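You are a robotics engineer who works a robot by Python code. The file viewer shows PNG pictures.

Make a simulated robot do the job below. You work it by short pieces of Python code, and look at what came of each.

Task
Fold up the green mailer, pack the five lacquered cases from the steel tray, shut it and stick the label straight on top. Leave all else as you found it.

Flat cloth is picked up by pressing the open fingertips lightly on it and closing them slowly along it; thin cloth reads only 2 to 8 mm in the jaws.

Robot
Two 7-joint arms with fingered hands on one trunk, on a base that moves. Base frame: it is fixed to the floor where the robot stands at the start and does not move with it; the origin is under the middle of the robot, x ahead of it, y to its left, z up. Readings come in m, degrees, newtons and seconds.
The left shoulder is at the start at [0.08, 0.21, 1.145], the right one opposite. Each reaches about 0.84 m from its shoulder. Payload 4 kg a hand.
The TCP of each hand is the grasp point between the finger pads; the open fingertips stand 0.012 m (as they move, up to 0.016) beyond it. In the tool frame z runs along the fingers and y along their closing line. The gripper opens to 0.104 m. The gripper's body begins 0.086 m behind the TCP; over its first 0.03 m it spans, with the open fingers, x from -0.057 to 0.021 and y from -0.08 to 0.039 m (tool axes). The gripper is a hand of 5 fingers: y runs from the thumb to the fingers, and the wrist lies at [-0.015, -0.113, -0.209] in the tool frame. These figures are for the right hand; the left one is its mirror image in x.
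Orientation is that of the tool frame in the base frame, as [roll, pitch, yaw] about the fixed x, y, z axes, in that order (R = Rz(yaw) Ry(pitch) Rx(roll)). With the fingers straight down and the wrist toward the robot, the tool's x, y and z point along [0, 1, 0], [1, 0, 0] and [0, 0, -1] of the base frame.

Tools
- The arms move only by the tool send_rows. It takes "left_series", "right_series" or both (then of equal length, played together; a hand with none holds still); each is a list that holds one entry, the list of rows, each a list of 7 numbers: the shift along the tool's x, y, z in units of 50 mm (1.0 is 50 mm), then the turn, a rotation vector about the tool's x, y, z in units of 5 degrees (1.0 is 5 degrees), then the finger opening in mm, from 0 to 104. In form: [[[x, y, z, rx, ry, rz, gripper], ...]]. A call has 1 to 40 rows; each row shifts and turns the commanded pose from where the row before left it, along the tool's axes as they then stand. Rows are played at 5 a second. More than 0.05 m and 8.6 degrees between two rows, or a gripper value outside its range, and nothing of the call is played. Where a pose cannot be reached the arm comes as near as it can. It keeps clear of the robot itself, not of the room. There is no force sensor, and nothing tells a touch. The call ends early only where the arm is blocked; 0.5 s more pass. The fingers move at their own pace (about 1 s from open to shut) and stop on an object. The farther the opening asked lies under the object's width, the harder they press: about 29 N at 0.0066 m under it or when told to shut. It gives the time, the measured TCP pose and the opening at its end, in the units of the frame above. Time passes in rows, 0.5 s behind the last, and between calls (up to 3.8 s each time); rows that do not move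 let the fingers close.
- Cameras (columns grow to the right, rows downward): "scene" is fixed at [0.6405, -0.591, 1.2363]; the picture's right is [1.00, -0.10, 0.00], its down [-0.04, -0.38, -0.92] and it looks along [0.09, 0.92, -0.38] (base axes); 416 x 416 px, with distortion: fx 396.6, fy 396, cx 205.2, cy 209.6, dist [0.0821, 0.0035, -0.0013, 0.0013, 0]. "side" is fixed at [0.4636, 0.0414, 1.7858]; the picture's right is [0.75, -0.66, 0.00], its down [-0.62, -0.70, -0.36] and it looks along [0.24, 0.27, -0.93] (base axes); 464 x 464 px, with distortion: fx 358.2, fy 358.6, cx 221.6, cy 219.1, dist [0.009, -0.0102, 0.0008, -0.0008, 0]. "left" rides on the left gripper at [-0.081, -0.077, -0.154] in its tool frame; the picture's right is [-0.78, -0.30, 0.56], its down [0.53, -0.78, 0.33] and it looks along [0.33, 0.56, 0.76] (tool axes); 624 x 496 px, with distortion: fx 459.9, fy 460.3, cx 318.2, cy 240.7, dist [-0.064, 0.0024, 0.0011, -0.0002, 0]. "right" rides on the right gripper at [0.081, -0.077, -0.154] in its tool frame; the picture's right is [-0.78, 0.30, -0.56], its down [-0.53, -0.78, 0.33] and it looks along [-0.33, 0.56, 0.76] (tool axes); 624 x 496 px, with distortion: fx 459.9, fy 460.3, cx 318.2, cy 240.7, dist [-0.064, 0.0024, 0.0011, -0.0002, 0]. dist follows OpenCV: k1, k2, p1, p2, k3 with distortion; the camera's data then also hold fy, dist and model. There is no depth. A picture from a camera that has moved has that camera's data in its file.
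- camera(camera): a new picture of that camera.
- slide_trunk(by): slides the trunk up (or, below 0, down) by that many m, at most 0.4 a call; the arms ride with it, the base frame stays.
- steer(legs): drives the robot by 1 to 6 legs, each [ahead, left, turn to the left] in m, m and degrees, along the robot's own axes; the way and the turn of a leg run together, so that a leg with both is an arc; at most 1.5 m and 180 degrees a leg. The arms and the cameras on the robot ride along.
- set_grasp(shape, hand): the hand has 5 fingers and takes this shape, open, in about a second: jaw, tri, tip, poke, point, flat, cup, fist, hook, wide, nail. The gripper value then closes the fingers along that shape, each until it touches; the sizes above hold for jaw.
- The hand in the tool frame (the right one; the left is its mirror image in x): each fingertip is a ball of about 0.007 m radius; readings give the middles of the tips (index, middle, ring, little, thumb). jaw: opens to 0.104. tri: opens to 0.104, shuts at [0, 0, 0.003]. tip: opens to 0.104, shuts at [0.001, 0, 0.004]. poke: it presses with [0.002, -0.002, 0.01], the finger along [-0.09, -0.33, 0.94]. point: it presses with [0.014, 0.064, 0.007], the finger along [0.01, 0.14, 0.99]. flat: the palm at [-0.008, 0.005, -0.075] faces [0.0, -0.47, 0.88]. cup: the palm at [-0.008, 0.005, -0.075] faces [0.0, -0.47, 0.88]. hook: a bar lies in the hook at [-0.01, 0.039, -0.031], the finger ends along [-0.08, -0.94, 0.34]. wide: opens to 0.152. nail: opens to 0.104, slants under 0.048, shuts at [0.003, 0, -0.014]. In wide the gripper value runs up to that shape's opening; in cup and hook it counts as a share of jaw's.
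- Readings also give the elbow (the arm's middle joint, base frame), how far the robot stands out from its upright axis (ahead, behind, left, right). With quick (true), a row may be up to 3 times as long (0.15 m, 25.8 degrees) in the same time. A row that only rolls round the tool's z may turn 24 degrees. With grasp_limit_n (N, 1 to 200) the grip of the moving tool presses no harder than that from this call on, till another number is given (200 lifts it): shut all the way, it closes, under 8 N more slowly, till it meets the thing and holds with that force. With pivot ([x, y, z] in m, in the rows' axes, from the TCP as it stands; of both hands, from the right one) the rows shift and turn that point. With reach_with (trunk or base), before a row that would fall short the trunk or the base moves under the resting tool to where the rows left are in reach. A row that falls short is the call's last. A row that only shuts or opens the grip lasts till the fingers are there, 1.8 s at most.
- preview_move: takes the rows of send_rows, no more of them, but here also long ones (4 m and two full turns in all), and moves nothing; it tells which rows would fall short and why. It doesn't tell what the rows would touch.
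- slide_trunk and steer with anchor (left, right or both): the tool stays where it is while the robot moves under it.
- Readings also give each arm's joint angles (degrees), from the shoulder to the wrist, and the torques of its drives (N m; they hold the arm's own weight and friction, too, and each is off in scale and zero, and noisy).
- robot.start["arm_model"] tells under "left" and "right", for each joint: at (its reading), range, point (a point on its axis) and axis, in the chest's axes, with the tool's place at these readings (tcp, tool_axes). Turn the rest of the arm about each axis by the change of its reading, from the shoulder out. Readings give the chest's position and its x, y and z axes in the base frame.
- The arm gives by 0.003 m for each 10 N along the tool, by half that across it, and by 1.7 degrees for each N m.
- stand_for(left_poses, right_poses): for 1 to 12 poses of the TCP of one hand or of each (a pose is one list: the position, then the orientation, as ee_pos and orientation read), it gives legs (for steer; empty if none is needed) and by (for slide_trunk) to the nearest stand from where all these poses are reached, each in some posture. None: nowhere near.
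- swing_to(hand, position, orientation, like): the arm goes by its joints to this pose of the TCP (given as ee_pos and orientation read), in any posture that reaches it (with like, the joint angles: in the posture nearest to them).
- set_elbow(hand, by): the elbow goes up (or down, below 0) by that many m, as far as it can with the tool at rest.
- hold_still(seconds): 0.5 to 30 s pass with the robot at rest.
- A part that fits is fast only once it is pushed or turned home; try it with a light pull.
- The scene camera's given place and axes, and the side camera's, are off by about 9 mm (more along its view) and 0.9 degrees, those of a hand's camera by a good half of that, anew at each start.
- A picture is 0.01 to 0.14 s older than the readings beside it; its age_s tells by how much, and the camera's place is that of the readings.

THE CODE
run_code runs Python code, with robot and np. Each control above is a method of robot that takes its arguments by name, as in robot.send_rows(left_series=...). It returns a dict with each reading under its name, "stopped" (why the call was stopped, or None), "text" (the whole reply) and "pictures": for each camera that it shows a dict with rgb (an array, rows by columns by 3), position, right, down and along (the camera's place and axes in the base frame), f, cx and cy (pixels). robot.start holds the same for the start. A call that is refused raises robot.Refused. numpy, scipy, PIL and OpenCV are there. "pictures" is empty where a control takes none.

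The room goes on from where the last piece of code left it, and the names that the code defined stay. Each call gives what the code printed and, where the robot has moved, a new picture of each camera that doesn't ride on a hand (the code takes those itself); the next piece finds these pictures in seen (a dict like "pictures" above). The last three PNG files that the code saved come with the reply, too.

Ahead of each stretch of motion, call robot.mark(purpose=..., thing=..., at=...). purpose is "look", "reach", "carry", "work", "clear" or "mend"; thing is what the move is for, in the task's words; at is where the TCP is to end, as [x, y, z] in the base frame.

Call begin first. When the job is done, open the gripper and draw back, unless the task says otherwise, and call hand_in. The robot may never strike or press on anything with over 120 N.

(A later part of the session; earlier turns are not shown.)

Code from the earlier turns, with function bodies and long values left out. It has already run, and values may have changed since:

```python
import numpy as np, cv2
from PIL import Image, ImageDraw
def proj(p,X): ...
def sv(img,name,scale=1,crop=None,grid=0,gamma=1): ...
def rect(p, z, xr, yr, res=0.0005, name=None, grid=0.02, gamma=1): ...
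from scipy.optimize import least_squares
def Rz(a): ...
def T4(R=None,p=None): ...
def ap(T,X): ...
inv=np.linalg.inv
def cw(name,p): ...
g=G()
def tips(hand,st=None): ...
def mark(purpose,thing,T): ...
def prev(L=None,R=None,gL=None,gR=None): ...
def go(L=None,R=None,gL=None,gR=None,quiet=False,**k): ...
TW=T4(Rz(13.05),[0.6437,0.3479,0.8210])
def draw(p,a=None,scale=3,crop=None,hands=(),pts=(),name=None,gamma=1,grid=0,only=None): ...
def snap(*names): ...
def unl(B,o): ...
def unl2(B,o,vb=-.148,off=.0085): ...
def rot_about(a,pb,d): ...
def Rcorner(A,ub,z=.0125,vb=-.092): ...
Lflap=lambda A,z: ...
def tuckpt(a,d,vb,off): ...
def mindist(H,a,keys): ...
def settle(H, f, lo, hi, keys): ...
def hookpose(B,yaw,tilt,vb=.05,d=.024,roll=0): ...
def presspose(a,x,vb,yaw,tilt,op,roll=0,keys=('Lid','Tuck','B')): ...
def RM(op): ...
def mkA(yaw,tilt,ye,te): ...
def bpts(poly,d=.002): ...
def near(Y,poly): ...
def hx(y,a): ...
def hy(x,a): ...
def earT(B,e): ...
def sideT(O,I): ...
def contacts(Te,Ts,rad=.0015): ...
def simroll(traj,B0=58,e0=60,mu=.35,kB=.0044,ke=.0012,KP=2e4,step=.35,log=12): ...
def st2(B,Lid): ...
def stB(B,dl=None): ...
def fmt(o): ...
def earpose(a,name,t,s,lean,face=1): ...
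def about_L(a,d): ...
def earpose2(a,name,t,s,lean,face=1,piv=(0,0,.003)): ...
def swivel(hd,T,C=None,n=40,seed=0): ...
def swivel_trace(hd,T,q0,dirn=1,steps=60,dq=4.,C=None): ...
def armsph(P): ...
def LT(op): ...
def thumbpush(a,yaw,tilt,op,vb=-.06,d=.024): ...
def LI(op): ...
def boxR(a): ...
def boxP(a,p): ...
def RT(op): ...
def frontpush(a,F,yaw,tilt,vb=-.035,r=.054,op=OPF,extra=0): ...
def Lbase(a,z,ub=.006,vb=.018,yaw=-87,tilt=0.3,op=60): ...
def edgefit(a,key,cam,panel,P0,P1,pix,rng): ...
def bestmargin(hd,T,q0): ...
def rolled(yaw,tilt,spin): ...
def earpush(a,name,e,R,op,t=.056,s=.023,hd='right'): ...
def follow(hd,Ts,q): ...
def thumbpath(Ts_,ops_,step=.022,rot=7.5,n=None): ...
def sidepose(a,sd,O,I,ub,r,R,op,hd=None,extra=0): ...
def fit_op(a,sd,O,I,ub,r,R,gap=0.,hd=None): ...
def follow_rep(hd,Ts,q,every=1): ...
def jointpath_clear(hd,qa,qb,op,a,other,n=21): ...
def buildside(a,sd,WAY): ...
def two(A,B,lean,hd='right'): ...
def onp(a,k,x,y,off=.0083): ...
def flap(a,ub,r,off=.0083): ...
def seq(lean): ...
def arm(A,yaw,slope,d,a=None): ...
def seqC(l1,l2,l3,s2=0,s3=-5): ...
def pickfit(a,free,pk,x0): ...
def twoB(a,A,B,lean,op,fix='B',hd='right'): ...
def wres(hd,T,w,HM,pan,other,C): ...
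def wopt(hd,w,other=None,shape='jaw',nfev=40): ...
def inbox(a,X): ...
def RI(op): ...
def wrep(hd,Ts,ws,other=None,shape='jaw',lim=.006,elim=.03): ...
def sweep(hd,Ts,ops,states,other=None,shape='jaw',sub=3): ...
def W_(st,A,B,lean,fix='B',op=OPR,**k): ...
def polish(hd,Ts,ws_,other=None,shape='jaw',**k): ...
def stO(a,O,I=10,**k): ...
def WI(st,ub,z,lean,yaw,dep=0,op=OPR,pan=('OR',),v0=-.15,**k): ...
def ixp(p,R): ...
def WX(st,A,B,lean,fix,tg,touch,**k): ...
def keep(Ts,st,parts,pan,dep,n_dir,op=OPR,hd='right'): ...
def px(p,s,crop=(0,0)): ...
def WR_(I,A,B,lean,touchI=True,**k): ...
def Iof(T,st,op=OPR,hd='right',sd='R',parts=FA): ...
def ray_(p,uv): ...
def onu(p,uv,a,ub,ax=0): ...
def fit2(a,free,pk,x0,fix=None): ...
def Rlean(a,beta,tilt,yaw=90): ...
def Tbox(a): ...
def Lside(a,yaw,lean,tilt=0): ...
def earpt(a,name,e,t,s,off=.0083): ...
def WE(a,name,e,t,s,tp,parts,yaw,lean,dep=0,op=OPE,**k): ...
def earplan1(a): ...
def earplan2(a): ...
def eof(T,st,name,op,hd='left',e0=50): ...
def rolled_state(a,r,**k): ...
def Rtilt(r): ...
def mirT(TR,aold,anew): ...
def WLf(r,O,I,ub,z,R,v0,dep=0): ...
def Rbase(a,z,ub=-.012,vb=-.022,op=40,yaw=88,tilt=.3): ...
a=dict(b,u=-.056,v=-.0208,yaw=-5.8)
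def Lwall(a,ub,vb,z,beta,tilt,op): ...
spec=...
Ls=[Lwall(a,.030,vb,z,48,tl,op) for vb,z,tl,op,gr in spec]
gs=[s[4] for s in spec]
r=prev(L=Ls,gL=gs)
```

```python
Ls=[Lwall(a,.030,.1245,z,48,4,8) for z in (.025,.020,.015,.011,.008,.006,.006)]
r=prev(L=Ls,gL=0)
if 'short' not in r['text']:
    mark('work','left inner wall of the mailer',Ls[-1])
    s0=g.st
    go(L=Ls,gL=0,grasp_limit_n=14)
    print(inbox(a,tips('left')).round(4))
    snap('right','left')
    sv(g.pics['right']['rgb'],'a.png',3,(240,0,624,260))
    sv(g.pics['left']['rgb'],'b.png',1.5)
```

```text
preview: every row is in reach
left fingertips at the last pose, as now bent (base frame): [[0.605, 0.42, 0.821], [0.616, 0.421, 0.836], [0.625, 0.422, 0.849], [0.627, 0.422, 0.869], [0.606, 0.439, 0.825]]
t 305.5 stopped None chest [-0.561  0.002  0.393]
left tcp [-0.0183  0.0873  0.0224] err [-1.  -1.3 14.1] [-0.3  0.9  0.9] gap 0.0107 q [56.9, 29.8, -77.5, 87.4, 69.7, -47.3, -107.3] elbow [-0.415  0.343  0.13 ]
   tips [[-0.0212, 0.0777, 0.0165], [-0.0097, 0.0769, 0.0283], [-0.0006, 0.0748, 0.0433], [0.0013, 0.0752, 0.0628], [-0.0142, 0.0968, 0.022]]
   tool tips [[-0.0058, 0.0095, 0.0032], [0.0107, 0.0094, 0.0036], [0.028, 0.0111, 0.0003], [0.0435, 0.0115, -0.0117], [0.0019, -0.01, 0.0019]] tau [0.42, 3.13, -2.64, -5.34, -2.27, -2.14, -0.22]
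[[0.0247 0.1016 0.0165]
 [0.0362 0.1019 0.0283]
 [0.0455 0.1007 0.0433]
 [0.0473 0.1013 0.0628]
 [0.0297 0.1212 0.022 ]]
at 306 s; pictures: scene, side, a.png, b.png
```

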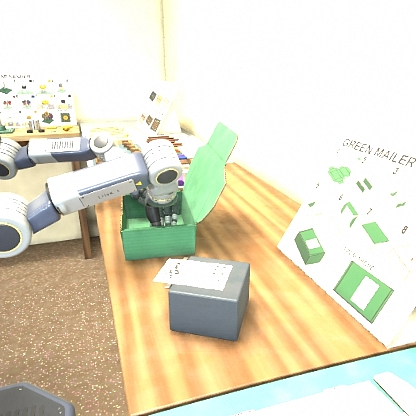

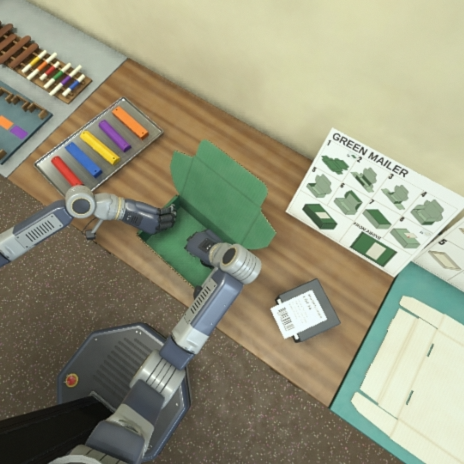

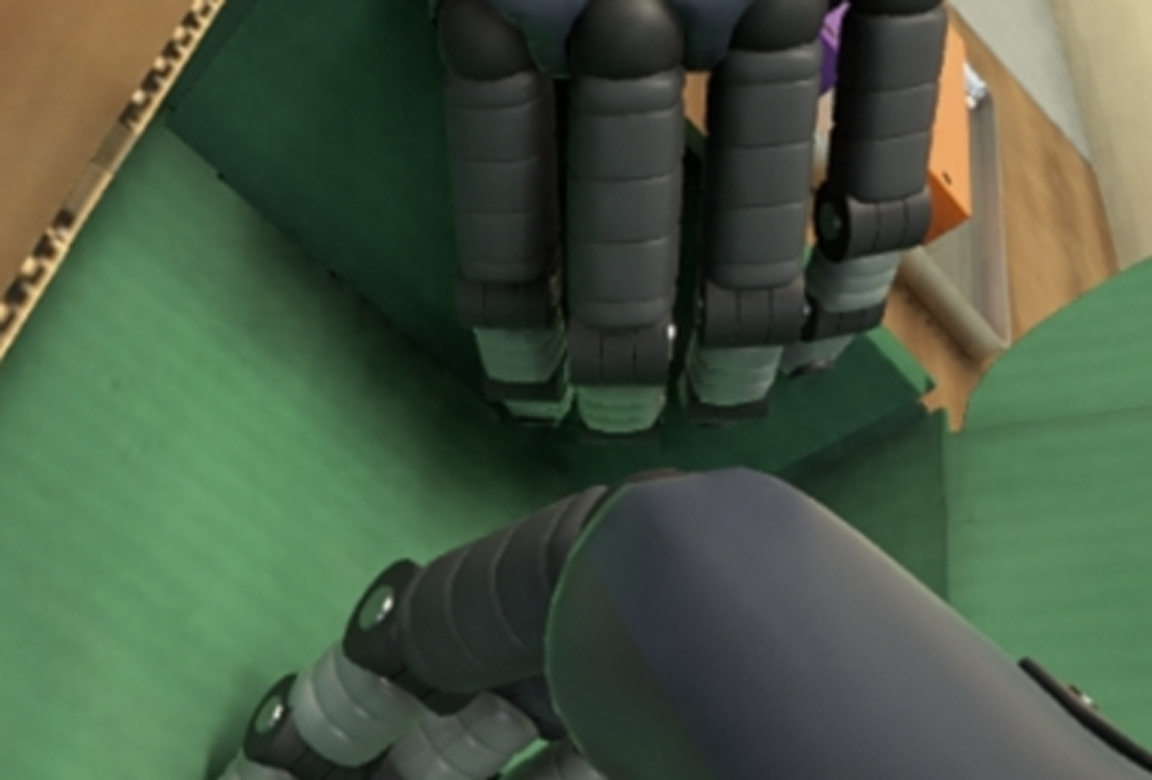

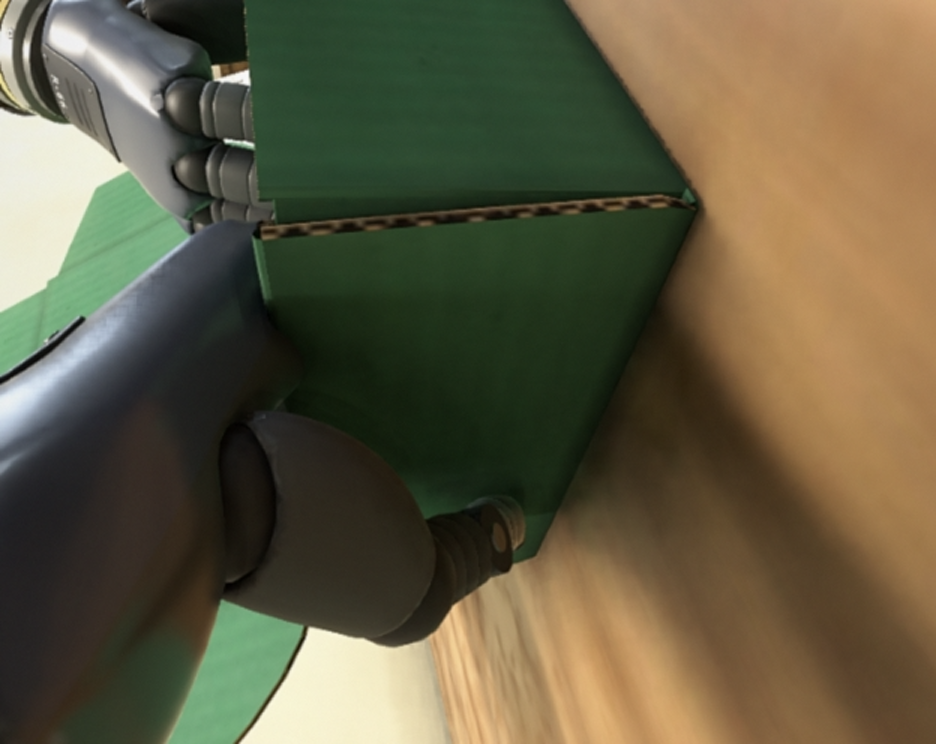

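```python
print(len(g.hist))
C=np.array([[-0.07,0.42,0.015],[-0.01,0.42,0.015],[0.05,0.405,0.015],[0.11,0.39,0.015],[0.175,0.385,0.015]])
cand=[]
for i,(n,p,st) in enumerate(g.hist):
    if n in('left','right'):
        q=cw(n,p); uv=proj(q,C); ok=(uv[:,0]>0)&(uv[:,0]<624)&(uv[:,1]>0)&(uv[:,1]<496)
        if ok.sum()>=3: cand.append(i); print(i,n,st.get('time'),ok.astype(int),q['position'].round(3),uv.round(0).tolist())
rect(g.pics['side'],0.015,(-0.17,0.28),(0.24,0.56),res=0.0005,name='a.png')
```

```text
312
2 left None [1 1 1 1 1] [-0.401  0.285  0.375] [[314.0, 180.0], [298.0, 144.0], [294.0, 105.0], [291.0, 70.0], [281.0, 41.0]]
8 left None [1 1 1 1 1] [-0.401  0.283  0.445] [[345.0, 206.0], [329.0, 172.0], [324.0, 134.0], [319.0, 101.0], [309.0, 73.0]]
31 right 22.6 [1 1 1 1 1] [-0.47  -0.103  0.011] [[39.0, 115.0], [73.0, 137.0], [108.0, 160.0], [139.0, 180.0], [164.0, 195.0]]
35 right 25.2 [1 1 1 1 1] [-0.47  -0.103  0.011] [[39.0, 113.0], [73.0, 135.0], [109.0, 158.0], [140.0, 178.0], [164.0, 194.0]]
38 left 37.3 [0 0 1 1 1] [-0.029  0.143  0.184] [[87.0, 653.0], [68.0, 530.0], [69.0, 416.0], [71.0, 314.0], [66.0, 226.0]]
40 left 42.4 [0 0 1 1 1] [-0.032  0.143  0.184] [[89.0, 647.0], [70.0, 526.0], [71.0, 412.0], [73.0, 311.0], [68.0, 223.0]]
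44 left 47.4 [1 1 1 1 1] [-0.188  0.138  0.184] [[49.0, 380.0], [39.0, 299.0], [43.0, 220.0], [47.0, 149.0], [44.0, 92.0]]
59 right 64.9 [1 1 1 1 1] [-0.119 -0.274  0.133] [[223.0, 21.0], [226.0, 66.0], [227.0, 110.0], [228.0, 153.0], [231.0, 194.0]]
63 right 67.0 [1 1 1 1 1] [-0.215 -0.293  0.076] [[165.0, 154.0], [148.0, 189.0], [129.0, 225.0], [110.0, 261.0], [93.0, 298.0]]
67 right 68.9 [1 1 1 1 1] [-0.256 -0.278  0.067] [[123.0, 198.0], [105.0, 232.0], [84.0, 269.0], [63.0, 307.0], [44.0, 344.0]]
71 right 71.1 [1 1 1 1 1] [-0.215 -0.296  0.084] [[187.0, 131.0], [173.0, 167.0], [157.0, 204.0], [142.0, 240.0], [128.0, 276.0]]
75 right 72.2 [1 1 1 1 1] [-0.201 -0.297  0.098] [[225.0, 92.0], [218.0, 131.0], [209.0, 169.0], [201.0, 207.0], [194.0, 244.0]]
82 left 81.4 [0 1 1 1 1] [-0.231  0.202  0.202] [[112.0, 543.0], [75.0, 468.0], [56.0, 391.0], [42.0, 329.0], [24.0, 285.0]]
86 left 82.5 [0 1 1 1 1] [-0.231  0.202  0.202] [[112.0, 543.0], [75.0, 468.0], [56.0, 391.0], [42.0, 329.0], [24.0, 285.0]]
118 left 112.8 [0 1 1 1 0] [-0.228  0.197  0.173] [[71.0, 581.0], [38.0, 496.0], [22.0, 412.0], [11.0, 345.0], [-3.0, 299.0]]
153 right 154.9 [0 1 1 1 1] [-0.446 -0.104 -0.037] [[-21.0, 276.0], [15.0, 298.0], [54.0, 320.0], [88.0, 340.0], [115.0, 355.0]]
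157 right 158.0 [0 0 1 1 1] [-0.359 -0.104  0.063] [[-62.0, 207.0], [-13.0, 230.0], [35.0, 254.0], [76.0, 275.0], [110.0, 291.0]]
161 right 169.7 [0 0 1 1 1] [-0.36  -0.105  0.061] [[-59.0, 204.0], [-10.0, 227.0], [37.0, 251.0], [78.0, 272.0], [112.0, 288.0]]
169 right 174.9 [0 0 1 1 1] [-0.318 -0.122  0.143] [[-118.0, 62.0], [-55.0, 77.0], [5.0, 95.0], [57.0, 110.0], [99.0, 120.0]]
192 right 198.1 [1 1 1 1 1] [-0.089 -0.268  0.229] [[22.0, 460.0], [31.0, 410.0], [44.0, 362.0], [57.0, 316.0], [67.0, 272.0]]
199 right 198.1 [1 1 1 1 1] [-0.09  -0.268  0.229] [[22.0, 459.0], [31.0, 409.0], [44.0, 361.0], [57.0, 316.0], [67.0, 271.0]]
225 right 216.9 [0 0 1 1 1] [-0.158 -0.232  0.216] [[-66.0, 185.0], [-32.0, 147.0], [6.0, 111.0], [42.0, 78.0], [74.0, 45.0]]
233 right 222.1 [1 1 1 1 1] [-0.298 -0.227  0.16 ] [[281.0, 64.0], [309.0, 92.0], [335.0, 122.0], [360.0, 150.0], [384.0, 175.0]]
237 right 225.3 [0 1 1 1 1] [-0.294 -0.205  0.163] [[426.0, -28.0], [450.0, 8.0], [472.0, 47.0], [493.0, 84.0], [512.0, 116.0]]
241 right 226.4 [0 1 1 1 1] [-0.295 -0.206  0.161] [[428.0, -30.0], [452.0, 6.0], [474.0, 45.0], [495.0, 82.0], [514.0, 114.0]]
245 right 229.5 [0 1 1 1 1] [-0.315 -0.195  0.062] [[402.0, -45.0], [401.0, 2.0], [399.0, 48.0], [398.0, 91.0], [397.0, 127.0]]
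249 right 231.2 [0 0 1 1 1] [-0.315 -0.195  0.062] [[404.0, -48.0], [404.0, -1.0], [403.0, 46.0], [402.0, 88.0], [402.0, 125.0]]
253 right 233.4 [0 0 1 1 1] [-0.319 -0.192  0.065] [[429.0, -77.0], [428.0, -27.0], [425.0, 21.0], [423.0, 65.0], [421.0, 102.0]]
255 right 234.9 [0 0 1 1 1] [-0.319 -0.191  0.068] [[432.0, -78.0], [430.0, -28.0], [428.0, 21.0], [425.0, 65.0], [423.0, 102.0]]
257 right 236.7 [0 0 1 1 1] [-0.316 -0.194  0.07 ] [[433.0, -84.0], [431.0, -34.0], [428.0, 15.0], [425.0, 59.0], [423.0, 97.0]]
261 right 238.8 [0 0 1 1 1] [-0.317 -0.192  0.066] [[429.0, -89.0], [428.0, -39.0], [425.0, 11.0], [423.0, 55.0], [421.0, 93.0]]
265 right 243.7 [0 0 1 1 1] [-0.22  -0.226  0.066] [[431.0, -108.0], [429.0, -53.0], [426.0, 0.0], [422.0, 48.0], [420.0, 91.0]]
278 left 280.7 [0 0 1 1 1] [-0.206  0.34   0.207] [[-84.0, 253.0], [-35.0, 160.0], [29.0, 100.0], [77.0, 57.0], [101.0, 18.0]]
at 306 s; pictures: a.png
```

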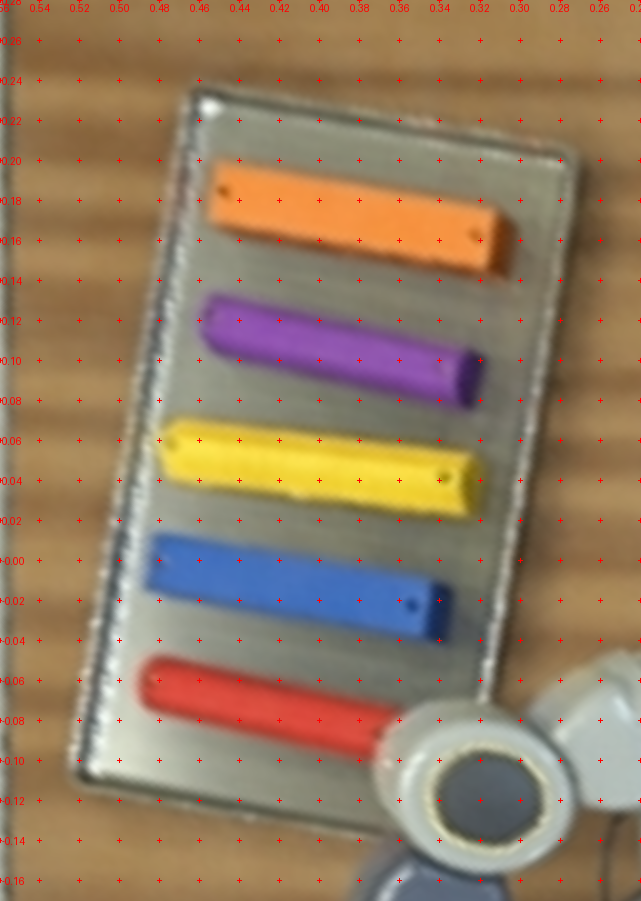

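```python
def H(i): return cw(g.hist[i][0],g.hist[i][1])
sv(H(8)['rgb'],'a.png',4,(200,20,460,280),grid=20)
sv(H(44)['rgb'],'b.png',2.5,(0,20,260,460),grid=20)
sv(H(233)['rgb'],'c.png',4,(220,0,460,240),grid=20)
```

```text
at 306 s; pictures: a.png, b.png, c.png
```

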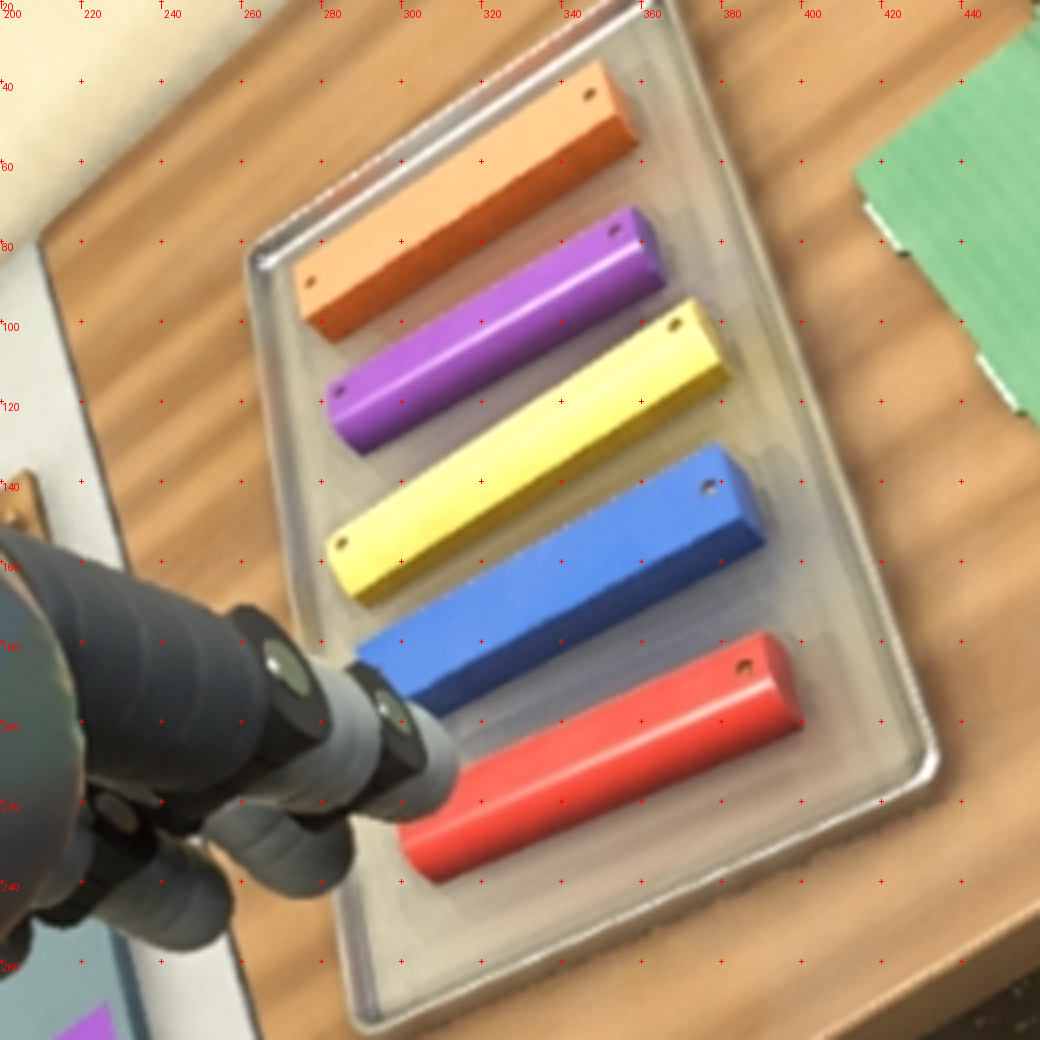

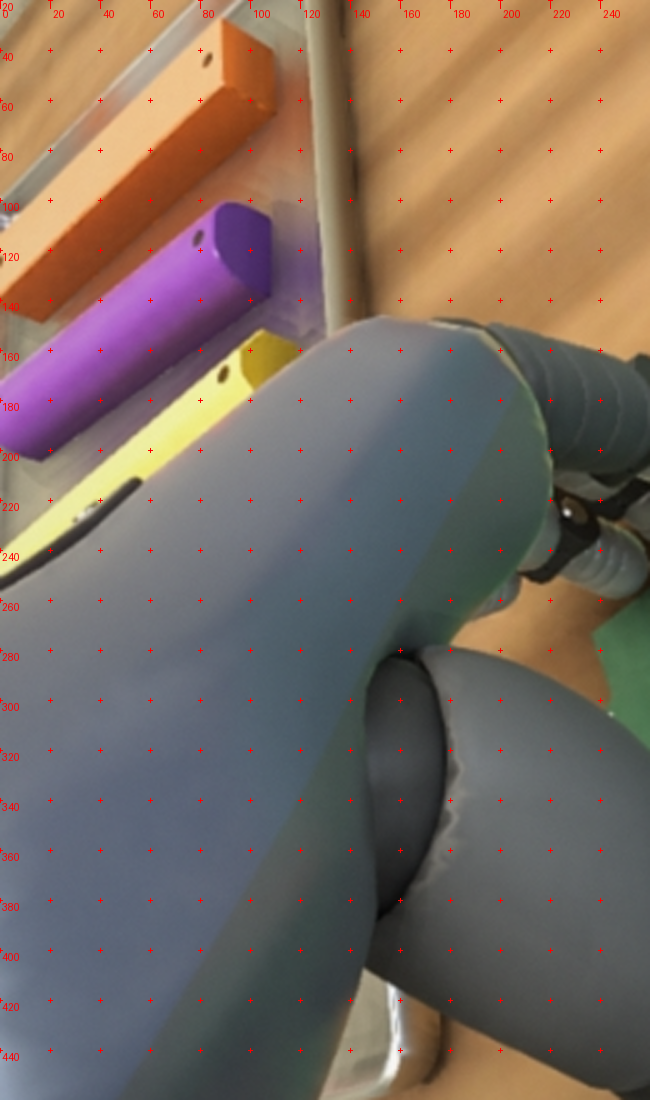

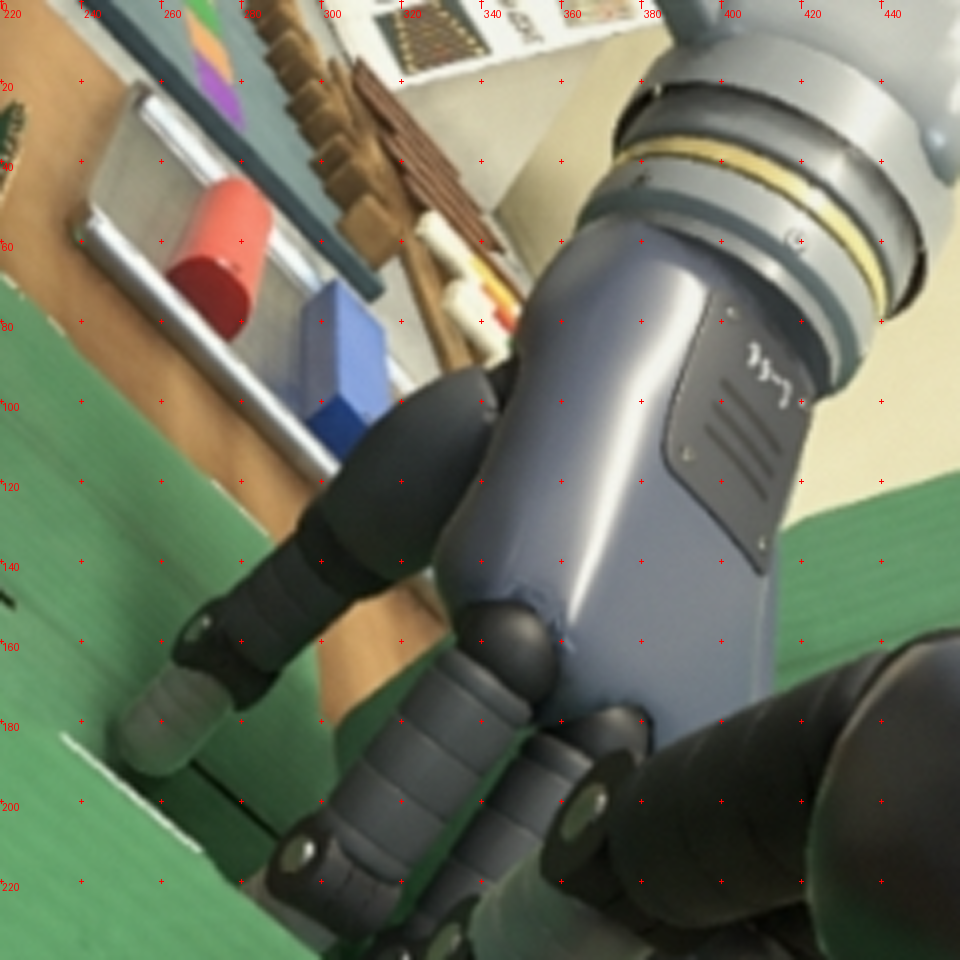

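```python
sv(H(278)['rgb'],'a.png',4,(0,0,240,240),grid=20)
sv(H(82)['rgb'],'b.png',3.5,(0,220,240,496),grid=20)
sv(H(2)['rgb'],'c.png',4,(200,0,460,260),grid=20)
```

```text
at 306 s; pictures: a.png, b.png, c.png
```

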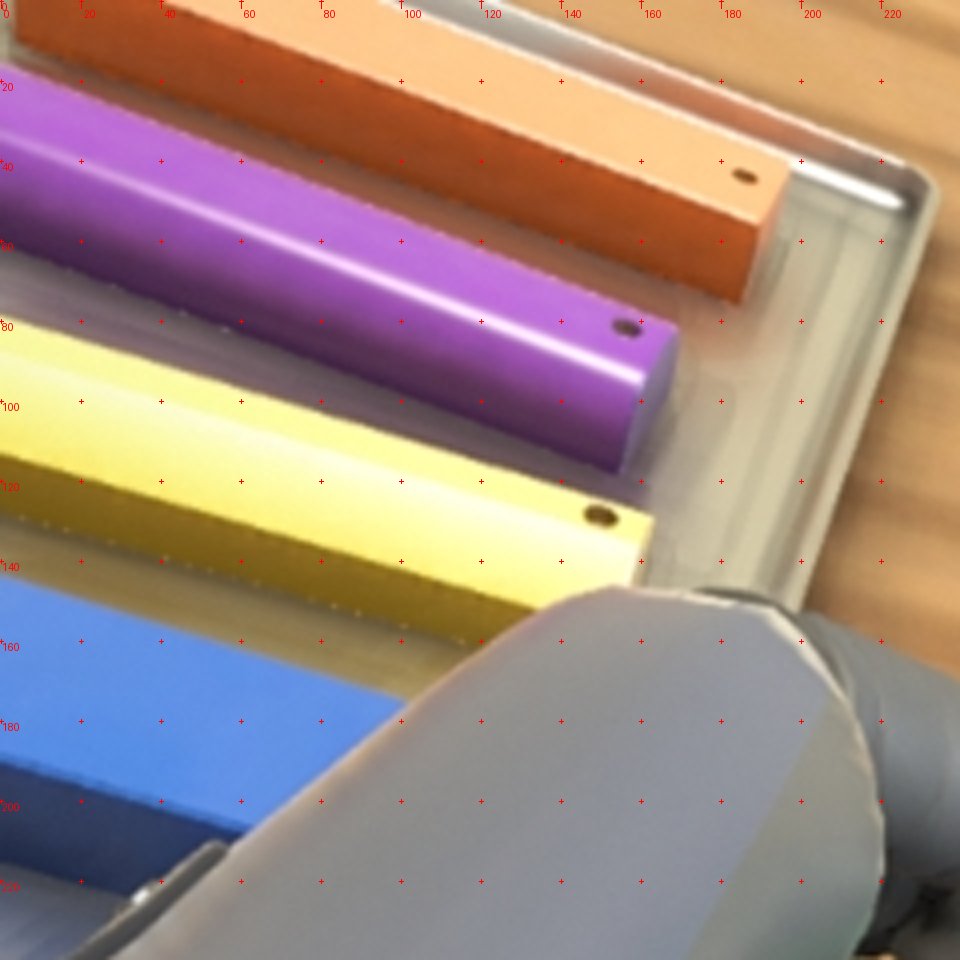

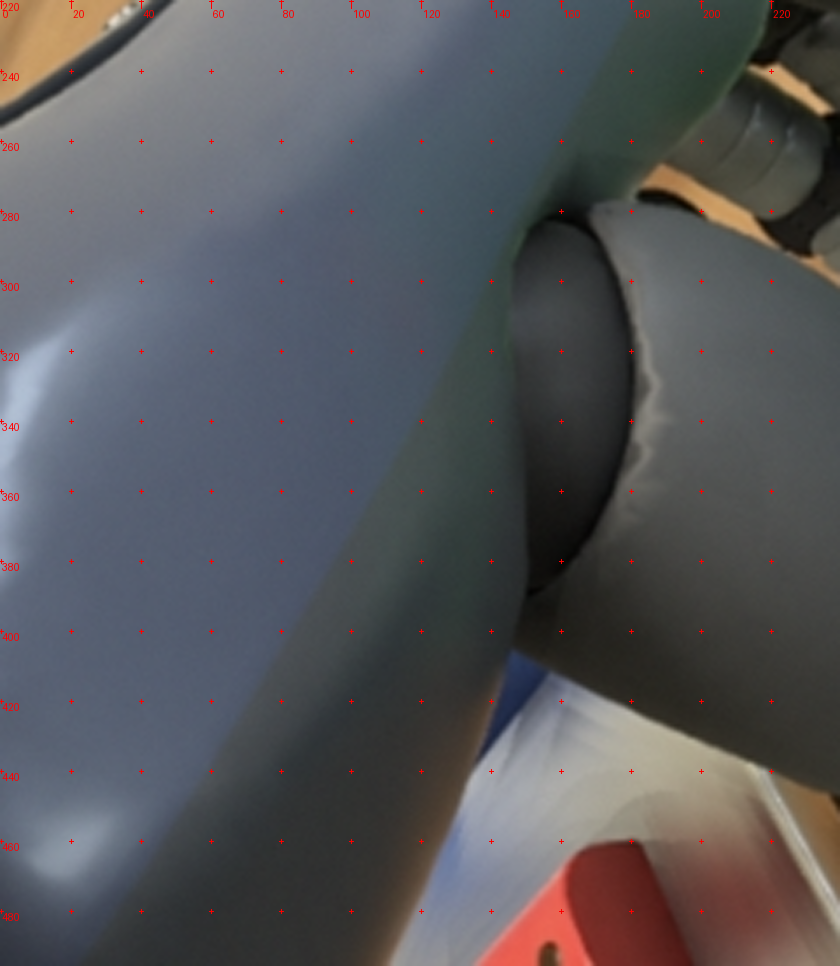

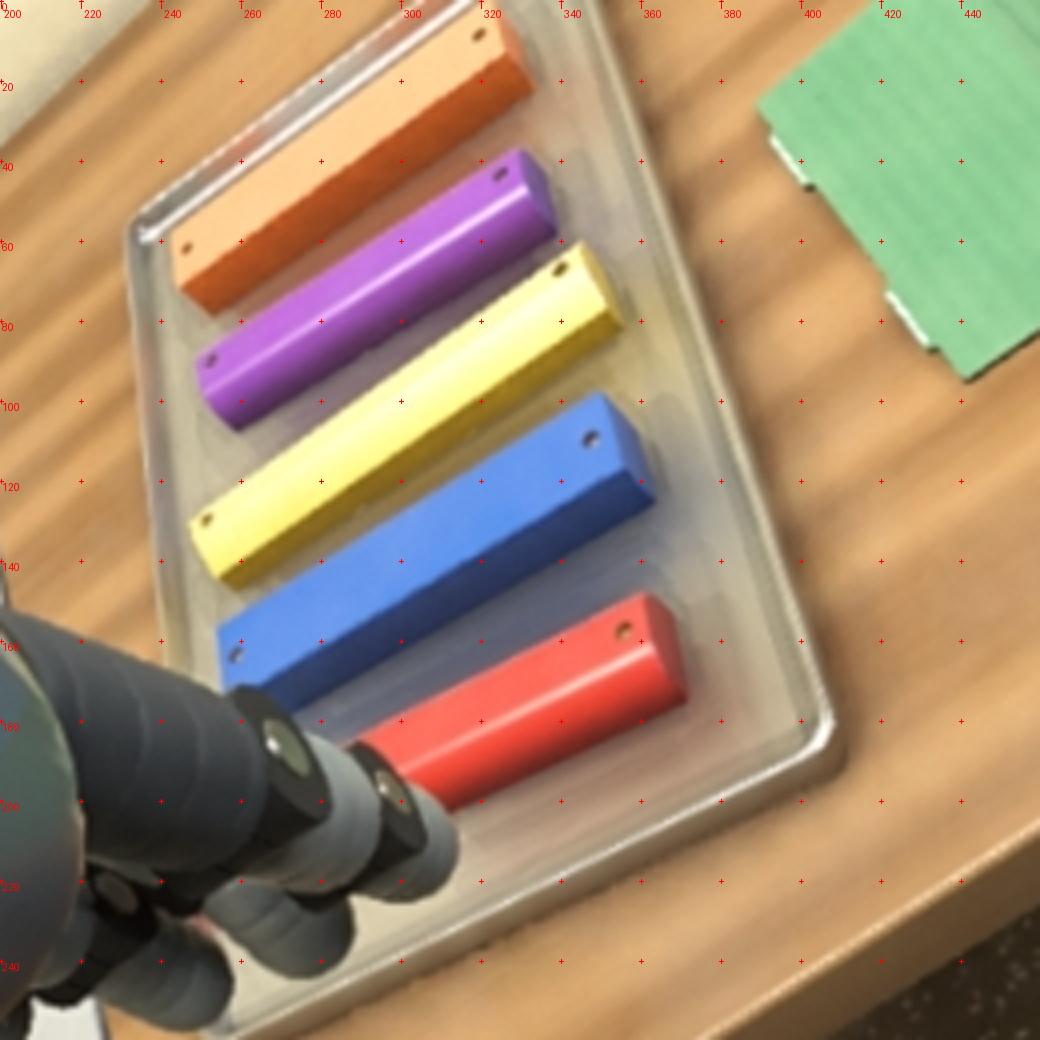

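```python
sv(H(245)['rgb'],'a.png',5,(330,0,500,170),grid=20)
sv(H(38)['rgb'],'b.png',3,(0,150,260,496),grid=20)
sv(H(67)['rgb'],'c.png',4.5,(0,160,200,380),grid=20)
```

```text
at 306 s; pictures: a.png, b.png, c.png
```

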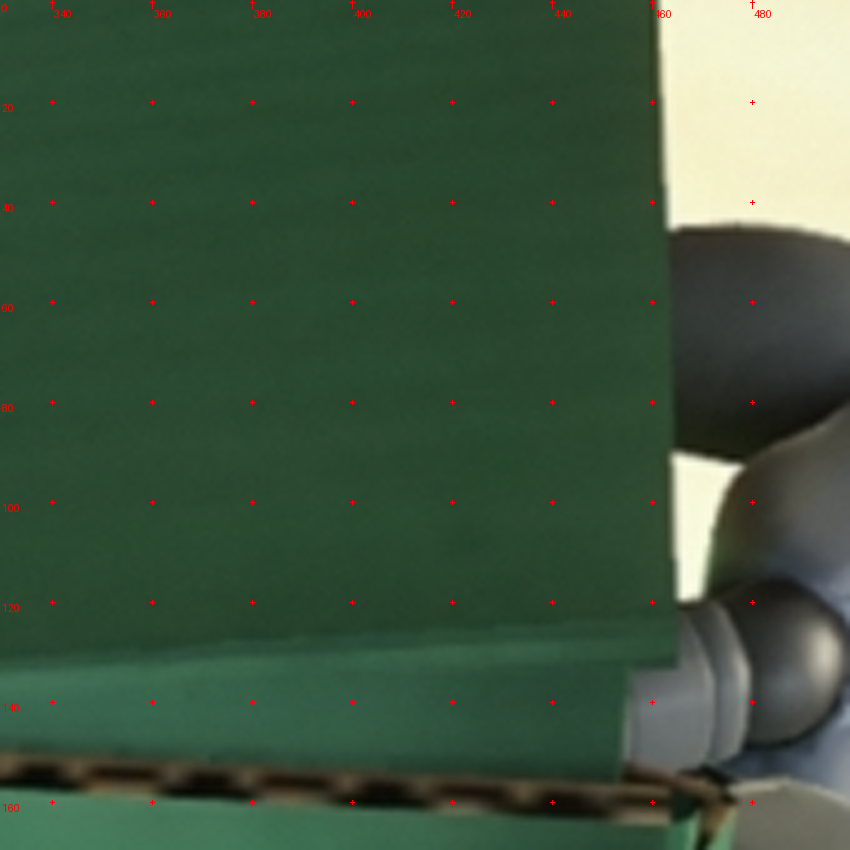

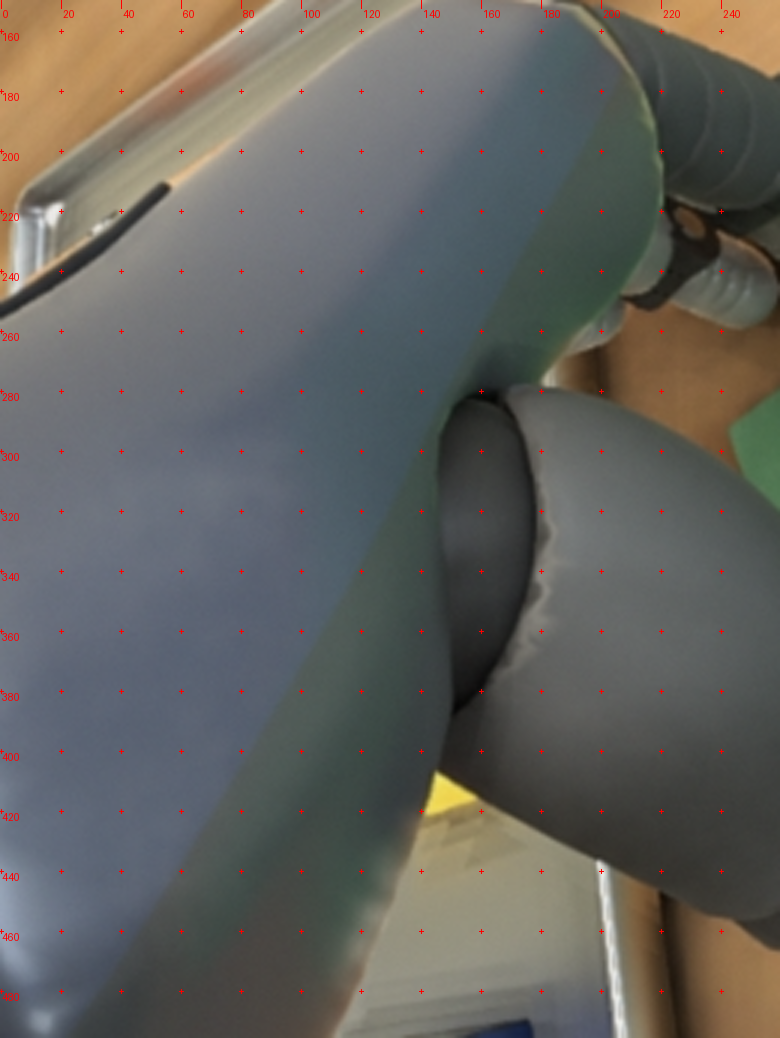

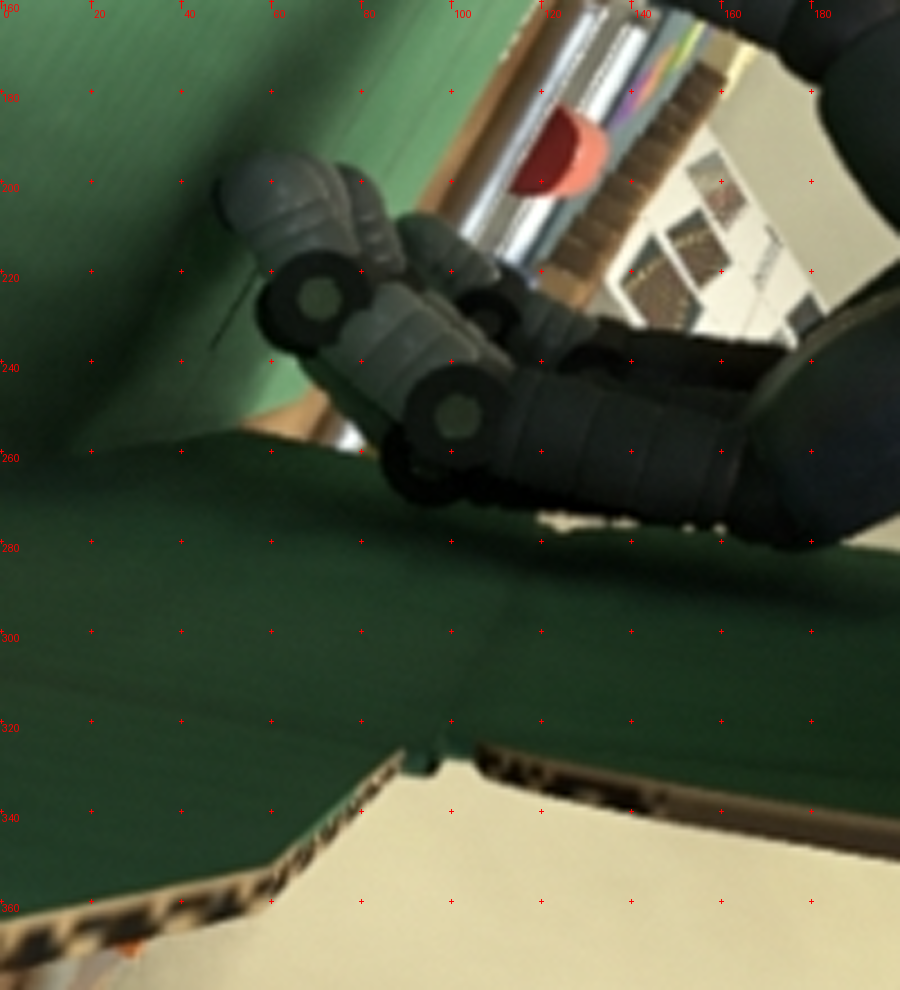

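```python
from scipy.spatial import ConvexHull
ZF=0.002
def sect(c):
    w,h=c['w'],c['h']
    if c['k']=='box': return np.array([[-w/2,0],[-w/2,h],[w/2,h],[w/2,0]])
    if c['k']=='dome':
        t=np.linspace(0,np.pi,25); n=c['n']
        return np.stack([-w/2*np.sign(np.cos(t))*np.abs(np.cos(t))**(2/n),h*np.sin(t).clip(0)**(2/n)],1)
    if c['k']=='roof':
        e=c['n']*.25*h; t=np.linspace(-1,1,13)
        return np.vstack([[-w/2,0],np.stack([t*w/2,e+(h-e)*(1-t*t)],1),[w/2,0]])
def Tc(c): return T4(Rz(c['yaw']),[c['u'],c['v'],c.get('z',ZF)])
def verts(c):
    S=sect(c); return ap(Tc(c),np.vstack([np.stack([S[:,0],np.full(len(S),s*c['l']/2),S[:,1]],1) for s in(-1,1)]))
HUE={'red':(355,10),'blue':(205,235),'yellow':(42,65),'purple':(265,305),'orange':(12,34)}
def cmask(img,nm):
    hsv=cv2.cvtColor(img.astype(np.float32)/255,cv2.COLOR_RGB2HSV); h,s,v=hsv[...,0],hsv[...,1],hsv[...,2]
    lo,hi=HUE[nm]; ok=((h>=lo)&(h<=hi)) if lo<hi else ((h>=lo)|(h<=hi))
    return ok&(s>{'red':.42,'blue':.42,'yellow':.36,'purple':.33,'orange':.38}[nm])&(v>.15)
CS={'red':dict(k='dome',u=-.076,v=.417,yaw=-12,l=.14,w=.03,h=.022,n=2.3),'blue':dict(k='box',u=-.013,v=.411,yaw=-9,l=.145,w=.03,h=.02,n=2),
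'yellow':dict(k='roof',u=.046,v=.399,yaw=-6,l=.15,w=.03,h=.022,n=2),'purple':dict(k='dome',u=.104,v=.388,yaw=-12,l=.13,w=.03,h=.024,n=2.3),'orange':dict(k='box',u=.172,v=.379,yaw=-9,l=.145,w=.03,h=.022,n=2)}
def sdist(P,hull):
    # signed distance to a convex polygon
    E=ConvexHull(hull).equations; return (P@E[:,:2].T+E[:,2]).max(1)
def edgepts(p,c,nm,rad):
    # walk along the normals of the model's outline, find strongest colour step
    uv=proj(p,verts(c)); 
    if (uv<-5e3).any(): return np.zeros((0,2))
    hh=ConvexHull(uv); Q=uv[hh.vertices]; img=cv2.GaussianBlur(p['rgb'].astype(np.float32),(0,0),.6); out=[]
    m=cmask(p['rgb'],nm); Hh,Ww=m.shape
    segs=list(zip(Q,np.roll(Q,-1,0))); acc=0
    for A,B in segs:
        L=np.linalg.norm(B-A); d=(B-A)/L; n=np.array([d[1],-d[0]])
        s=acc
        while s<L:
            X=A+d*s; s+=2.0; ts=np.arange(-rad,rad+.01,.25); S=X+ts[:,None]*n
            if S[:,0].min()<2 or S[:,1].min()<2 or S[:,0].max()>Ww-3 or S[:,1].max()>Hh-3: continue
            I=cv2.remap(img,S[None,:,0].astype(np.float32),S[None,:,1].astype(np.float32),cv2.INTER_LINEAR)[0]
            ch=I/(I.sum(1,keepdims=True)+30)*600
            gr=np.linalg.norm(np.gradient(ch,axis=0),axis=1)+.15*np.linalg.norm(np.gradient(I,axis=0),axis=1); k=gr.argmax()
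            if k<2 or k>len(ts)-3 or gr[k]<3: continue
            Xi=(S[k]-n*2).round().astype(int)
            if not m[np.clip(Xi[1],0,Hh-1),np.clip(Xi[0],0,Ww-1)]: continue
            out.append(S[k])
        acc=s-L
    return np.array(out).reshape(-1,2)
def fitcase(nm,pics,free=('u','v','yaw','l','w','h','n'),rads=(4,3,2,2)):
    c=dict(CS[nm]); sc={'u':1e-3,'v':1e-3,'yaw':1,'l':1e-3,'w':1e-3,'h':1e-3,'n':.2,'z':1e-3}
    for rad in rads:
        ob=[(p,edgepts(p,c,nm,rad)) for p in pics]; ob=[o for o in ob if len(o[1])>5]; c0=dict(c)
        def mk(x):
            d=dict(c0)
            for k,y in zip(free,x): d[k]=c0[k]+y*sc[k]
            return d
        def res(x):
            d=mk(x); V=verts(d); return np.r_[np.concatenate([sdist(P,proj(p,V)) for p,P in ob]),.3*np.array(x)]
        r=least_squares(res,np.zeros(len(free)),loss='cauchy',f_scale=.7); c=mk(r.x)
    return c,[(len(P),float(np.median(np.abs(sdist(P,proj(p,verts(c))))).round(2))) for p,P in ob]
sides=[i for i,(n,p,st) in enumerate(g.hist) if n=='side']
pics=[H(i) for i in (2,8,44,278,233,82,sides[0],sides[1])]
for nm in CS:
    c,info=fitcase(nm,pics); CS[nm]=c; print(nm,{k:(round(v,4) if k!='k' else v) for k,v in c.items()},info)
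def drawc(p,name,scale,crop,cs=None):
    im=sv(p['rgb'],None,scale,crop); d=ImageDraw.Draw(im); x0,y0=crop[:2] if crop else (0,0)
    for nm,c in (cs or CS).items():
        uv=(proj(p,verts(c))-[x0,y0]+.5)*scale-.5
        if (uv<-5e3).any(): continue
        n=len(uv)//2
        for Q in (uv[:n],uv[n:]): d.line([tuple(q) for q in Q]+[tuple(Q[0])],fill=(0,255,255))
        Q=uv[ConvexHull(uv).vertices]; d.line([tuple(q) for q in Q]+[tuple(Q[0])],fill=(0,255,0))
    if name: im.save(name)
    return im
drawc(H(8),'a.png',4,(200,20,460,280)); drawc(H(278),'b.png',4,(0,0,240,240)); drawc(H(44),'c.png',4,(0,20,200,240))
```

```text
red {'k': 'dome', 'u': np.float64(-0.0745), 'v': np.float64(0.4205), 'yaw': np.float64(-13.1242), 'l': np.float64(0.1261), 'w': np.float64(0.0255), 'h': np.float64(0.0241), 'n': np.float64(3.3506)} [(87, 0.26), (113, 0.44), (11, 0.69), (28, 0.51), (48, 0.47), (49, 0.48)]
blue {'k': 'box', 'u': np.float64(-0.0128), 'v': np.float64(0.4099), 'yaw': np.float64(-9.6409), 'l': np.float64(0.1367), 'w': np.float64(0.0262), 'h': np.float64(0.023), 'n': np.float64(2.0)} [(118, 0.18), (107, 0.27), (10, 0.25), (52, 0.37), (52, 0.37)]
yellow {'k': 'roof', 'u': np.float64(0.0487), 'v': np.float64(0.4018), 'yaw': np.float64(-6.1856), 'l': np.float64(0.1469), 'w': np.float64(0.0299), 'h': np.float64(0.0192), 'n': np.float64(2.9018)} [(35, 0.75), (23, 0.75), (15, 0.22), (57, 0.3), (54, 0.42), (54, 0.42)]
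purple {'k': 'dome', 'u': np.float64(0.1063), 'v': np.float64(0.3904), 'yaw': np.float64(-12.9141), 'l': np.float64(0.1288), 'w': np.float64(0.0256), 'h': np.float64(0.0178), 'n': np.float64(50.657)} [(86, 0.57), (96, 0.56), (76, 1.28), (131, 0.38), (46, 0.28), (47, 0.36)]
orange {'k': 'box', 'u': np.float64(0.1721), 'v': np.float64(0.38), 'yaw': np.float64(-9.6916), 'l': np.float64(0.1377), 'w': np.float64(0.0269), 'h': np.float64(0.0222), 'n': np.float64(2.0)} [(78, 0.26), (80, 0.26), (105, 1.01), (106, 0.26), (51, 0.42), (51, 0.28)]
at 306 s; pictures: a.png, b.png, c.png
```

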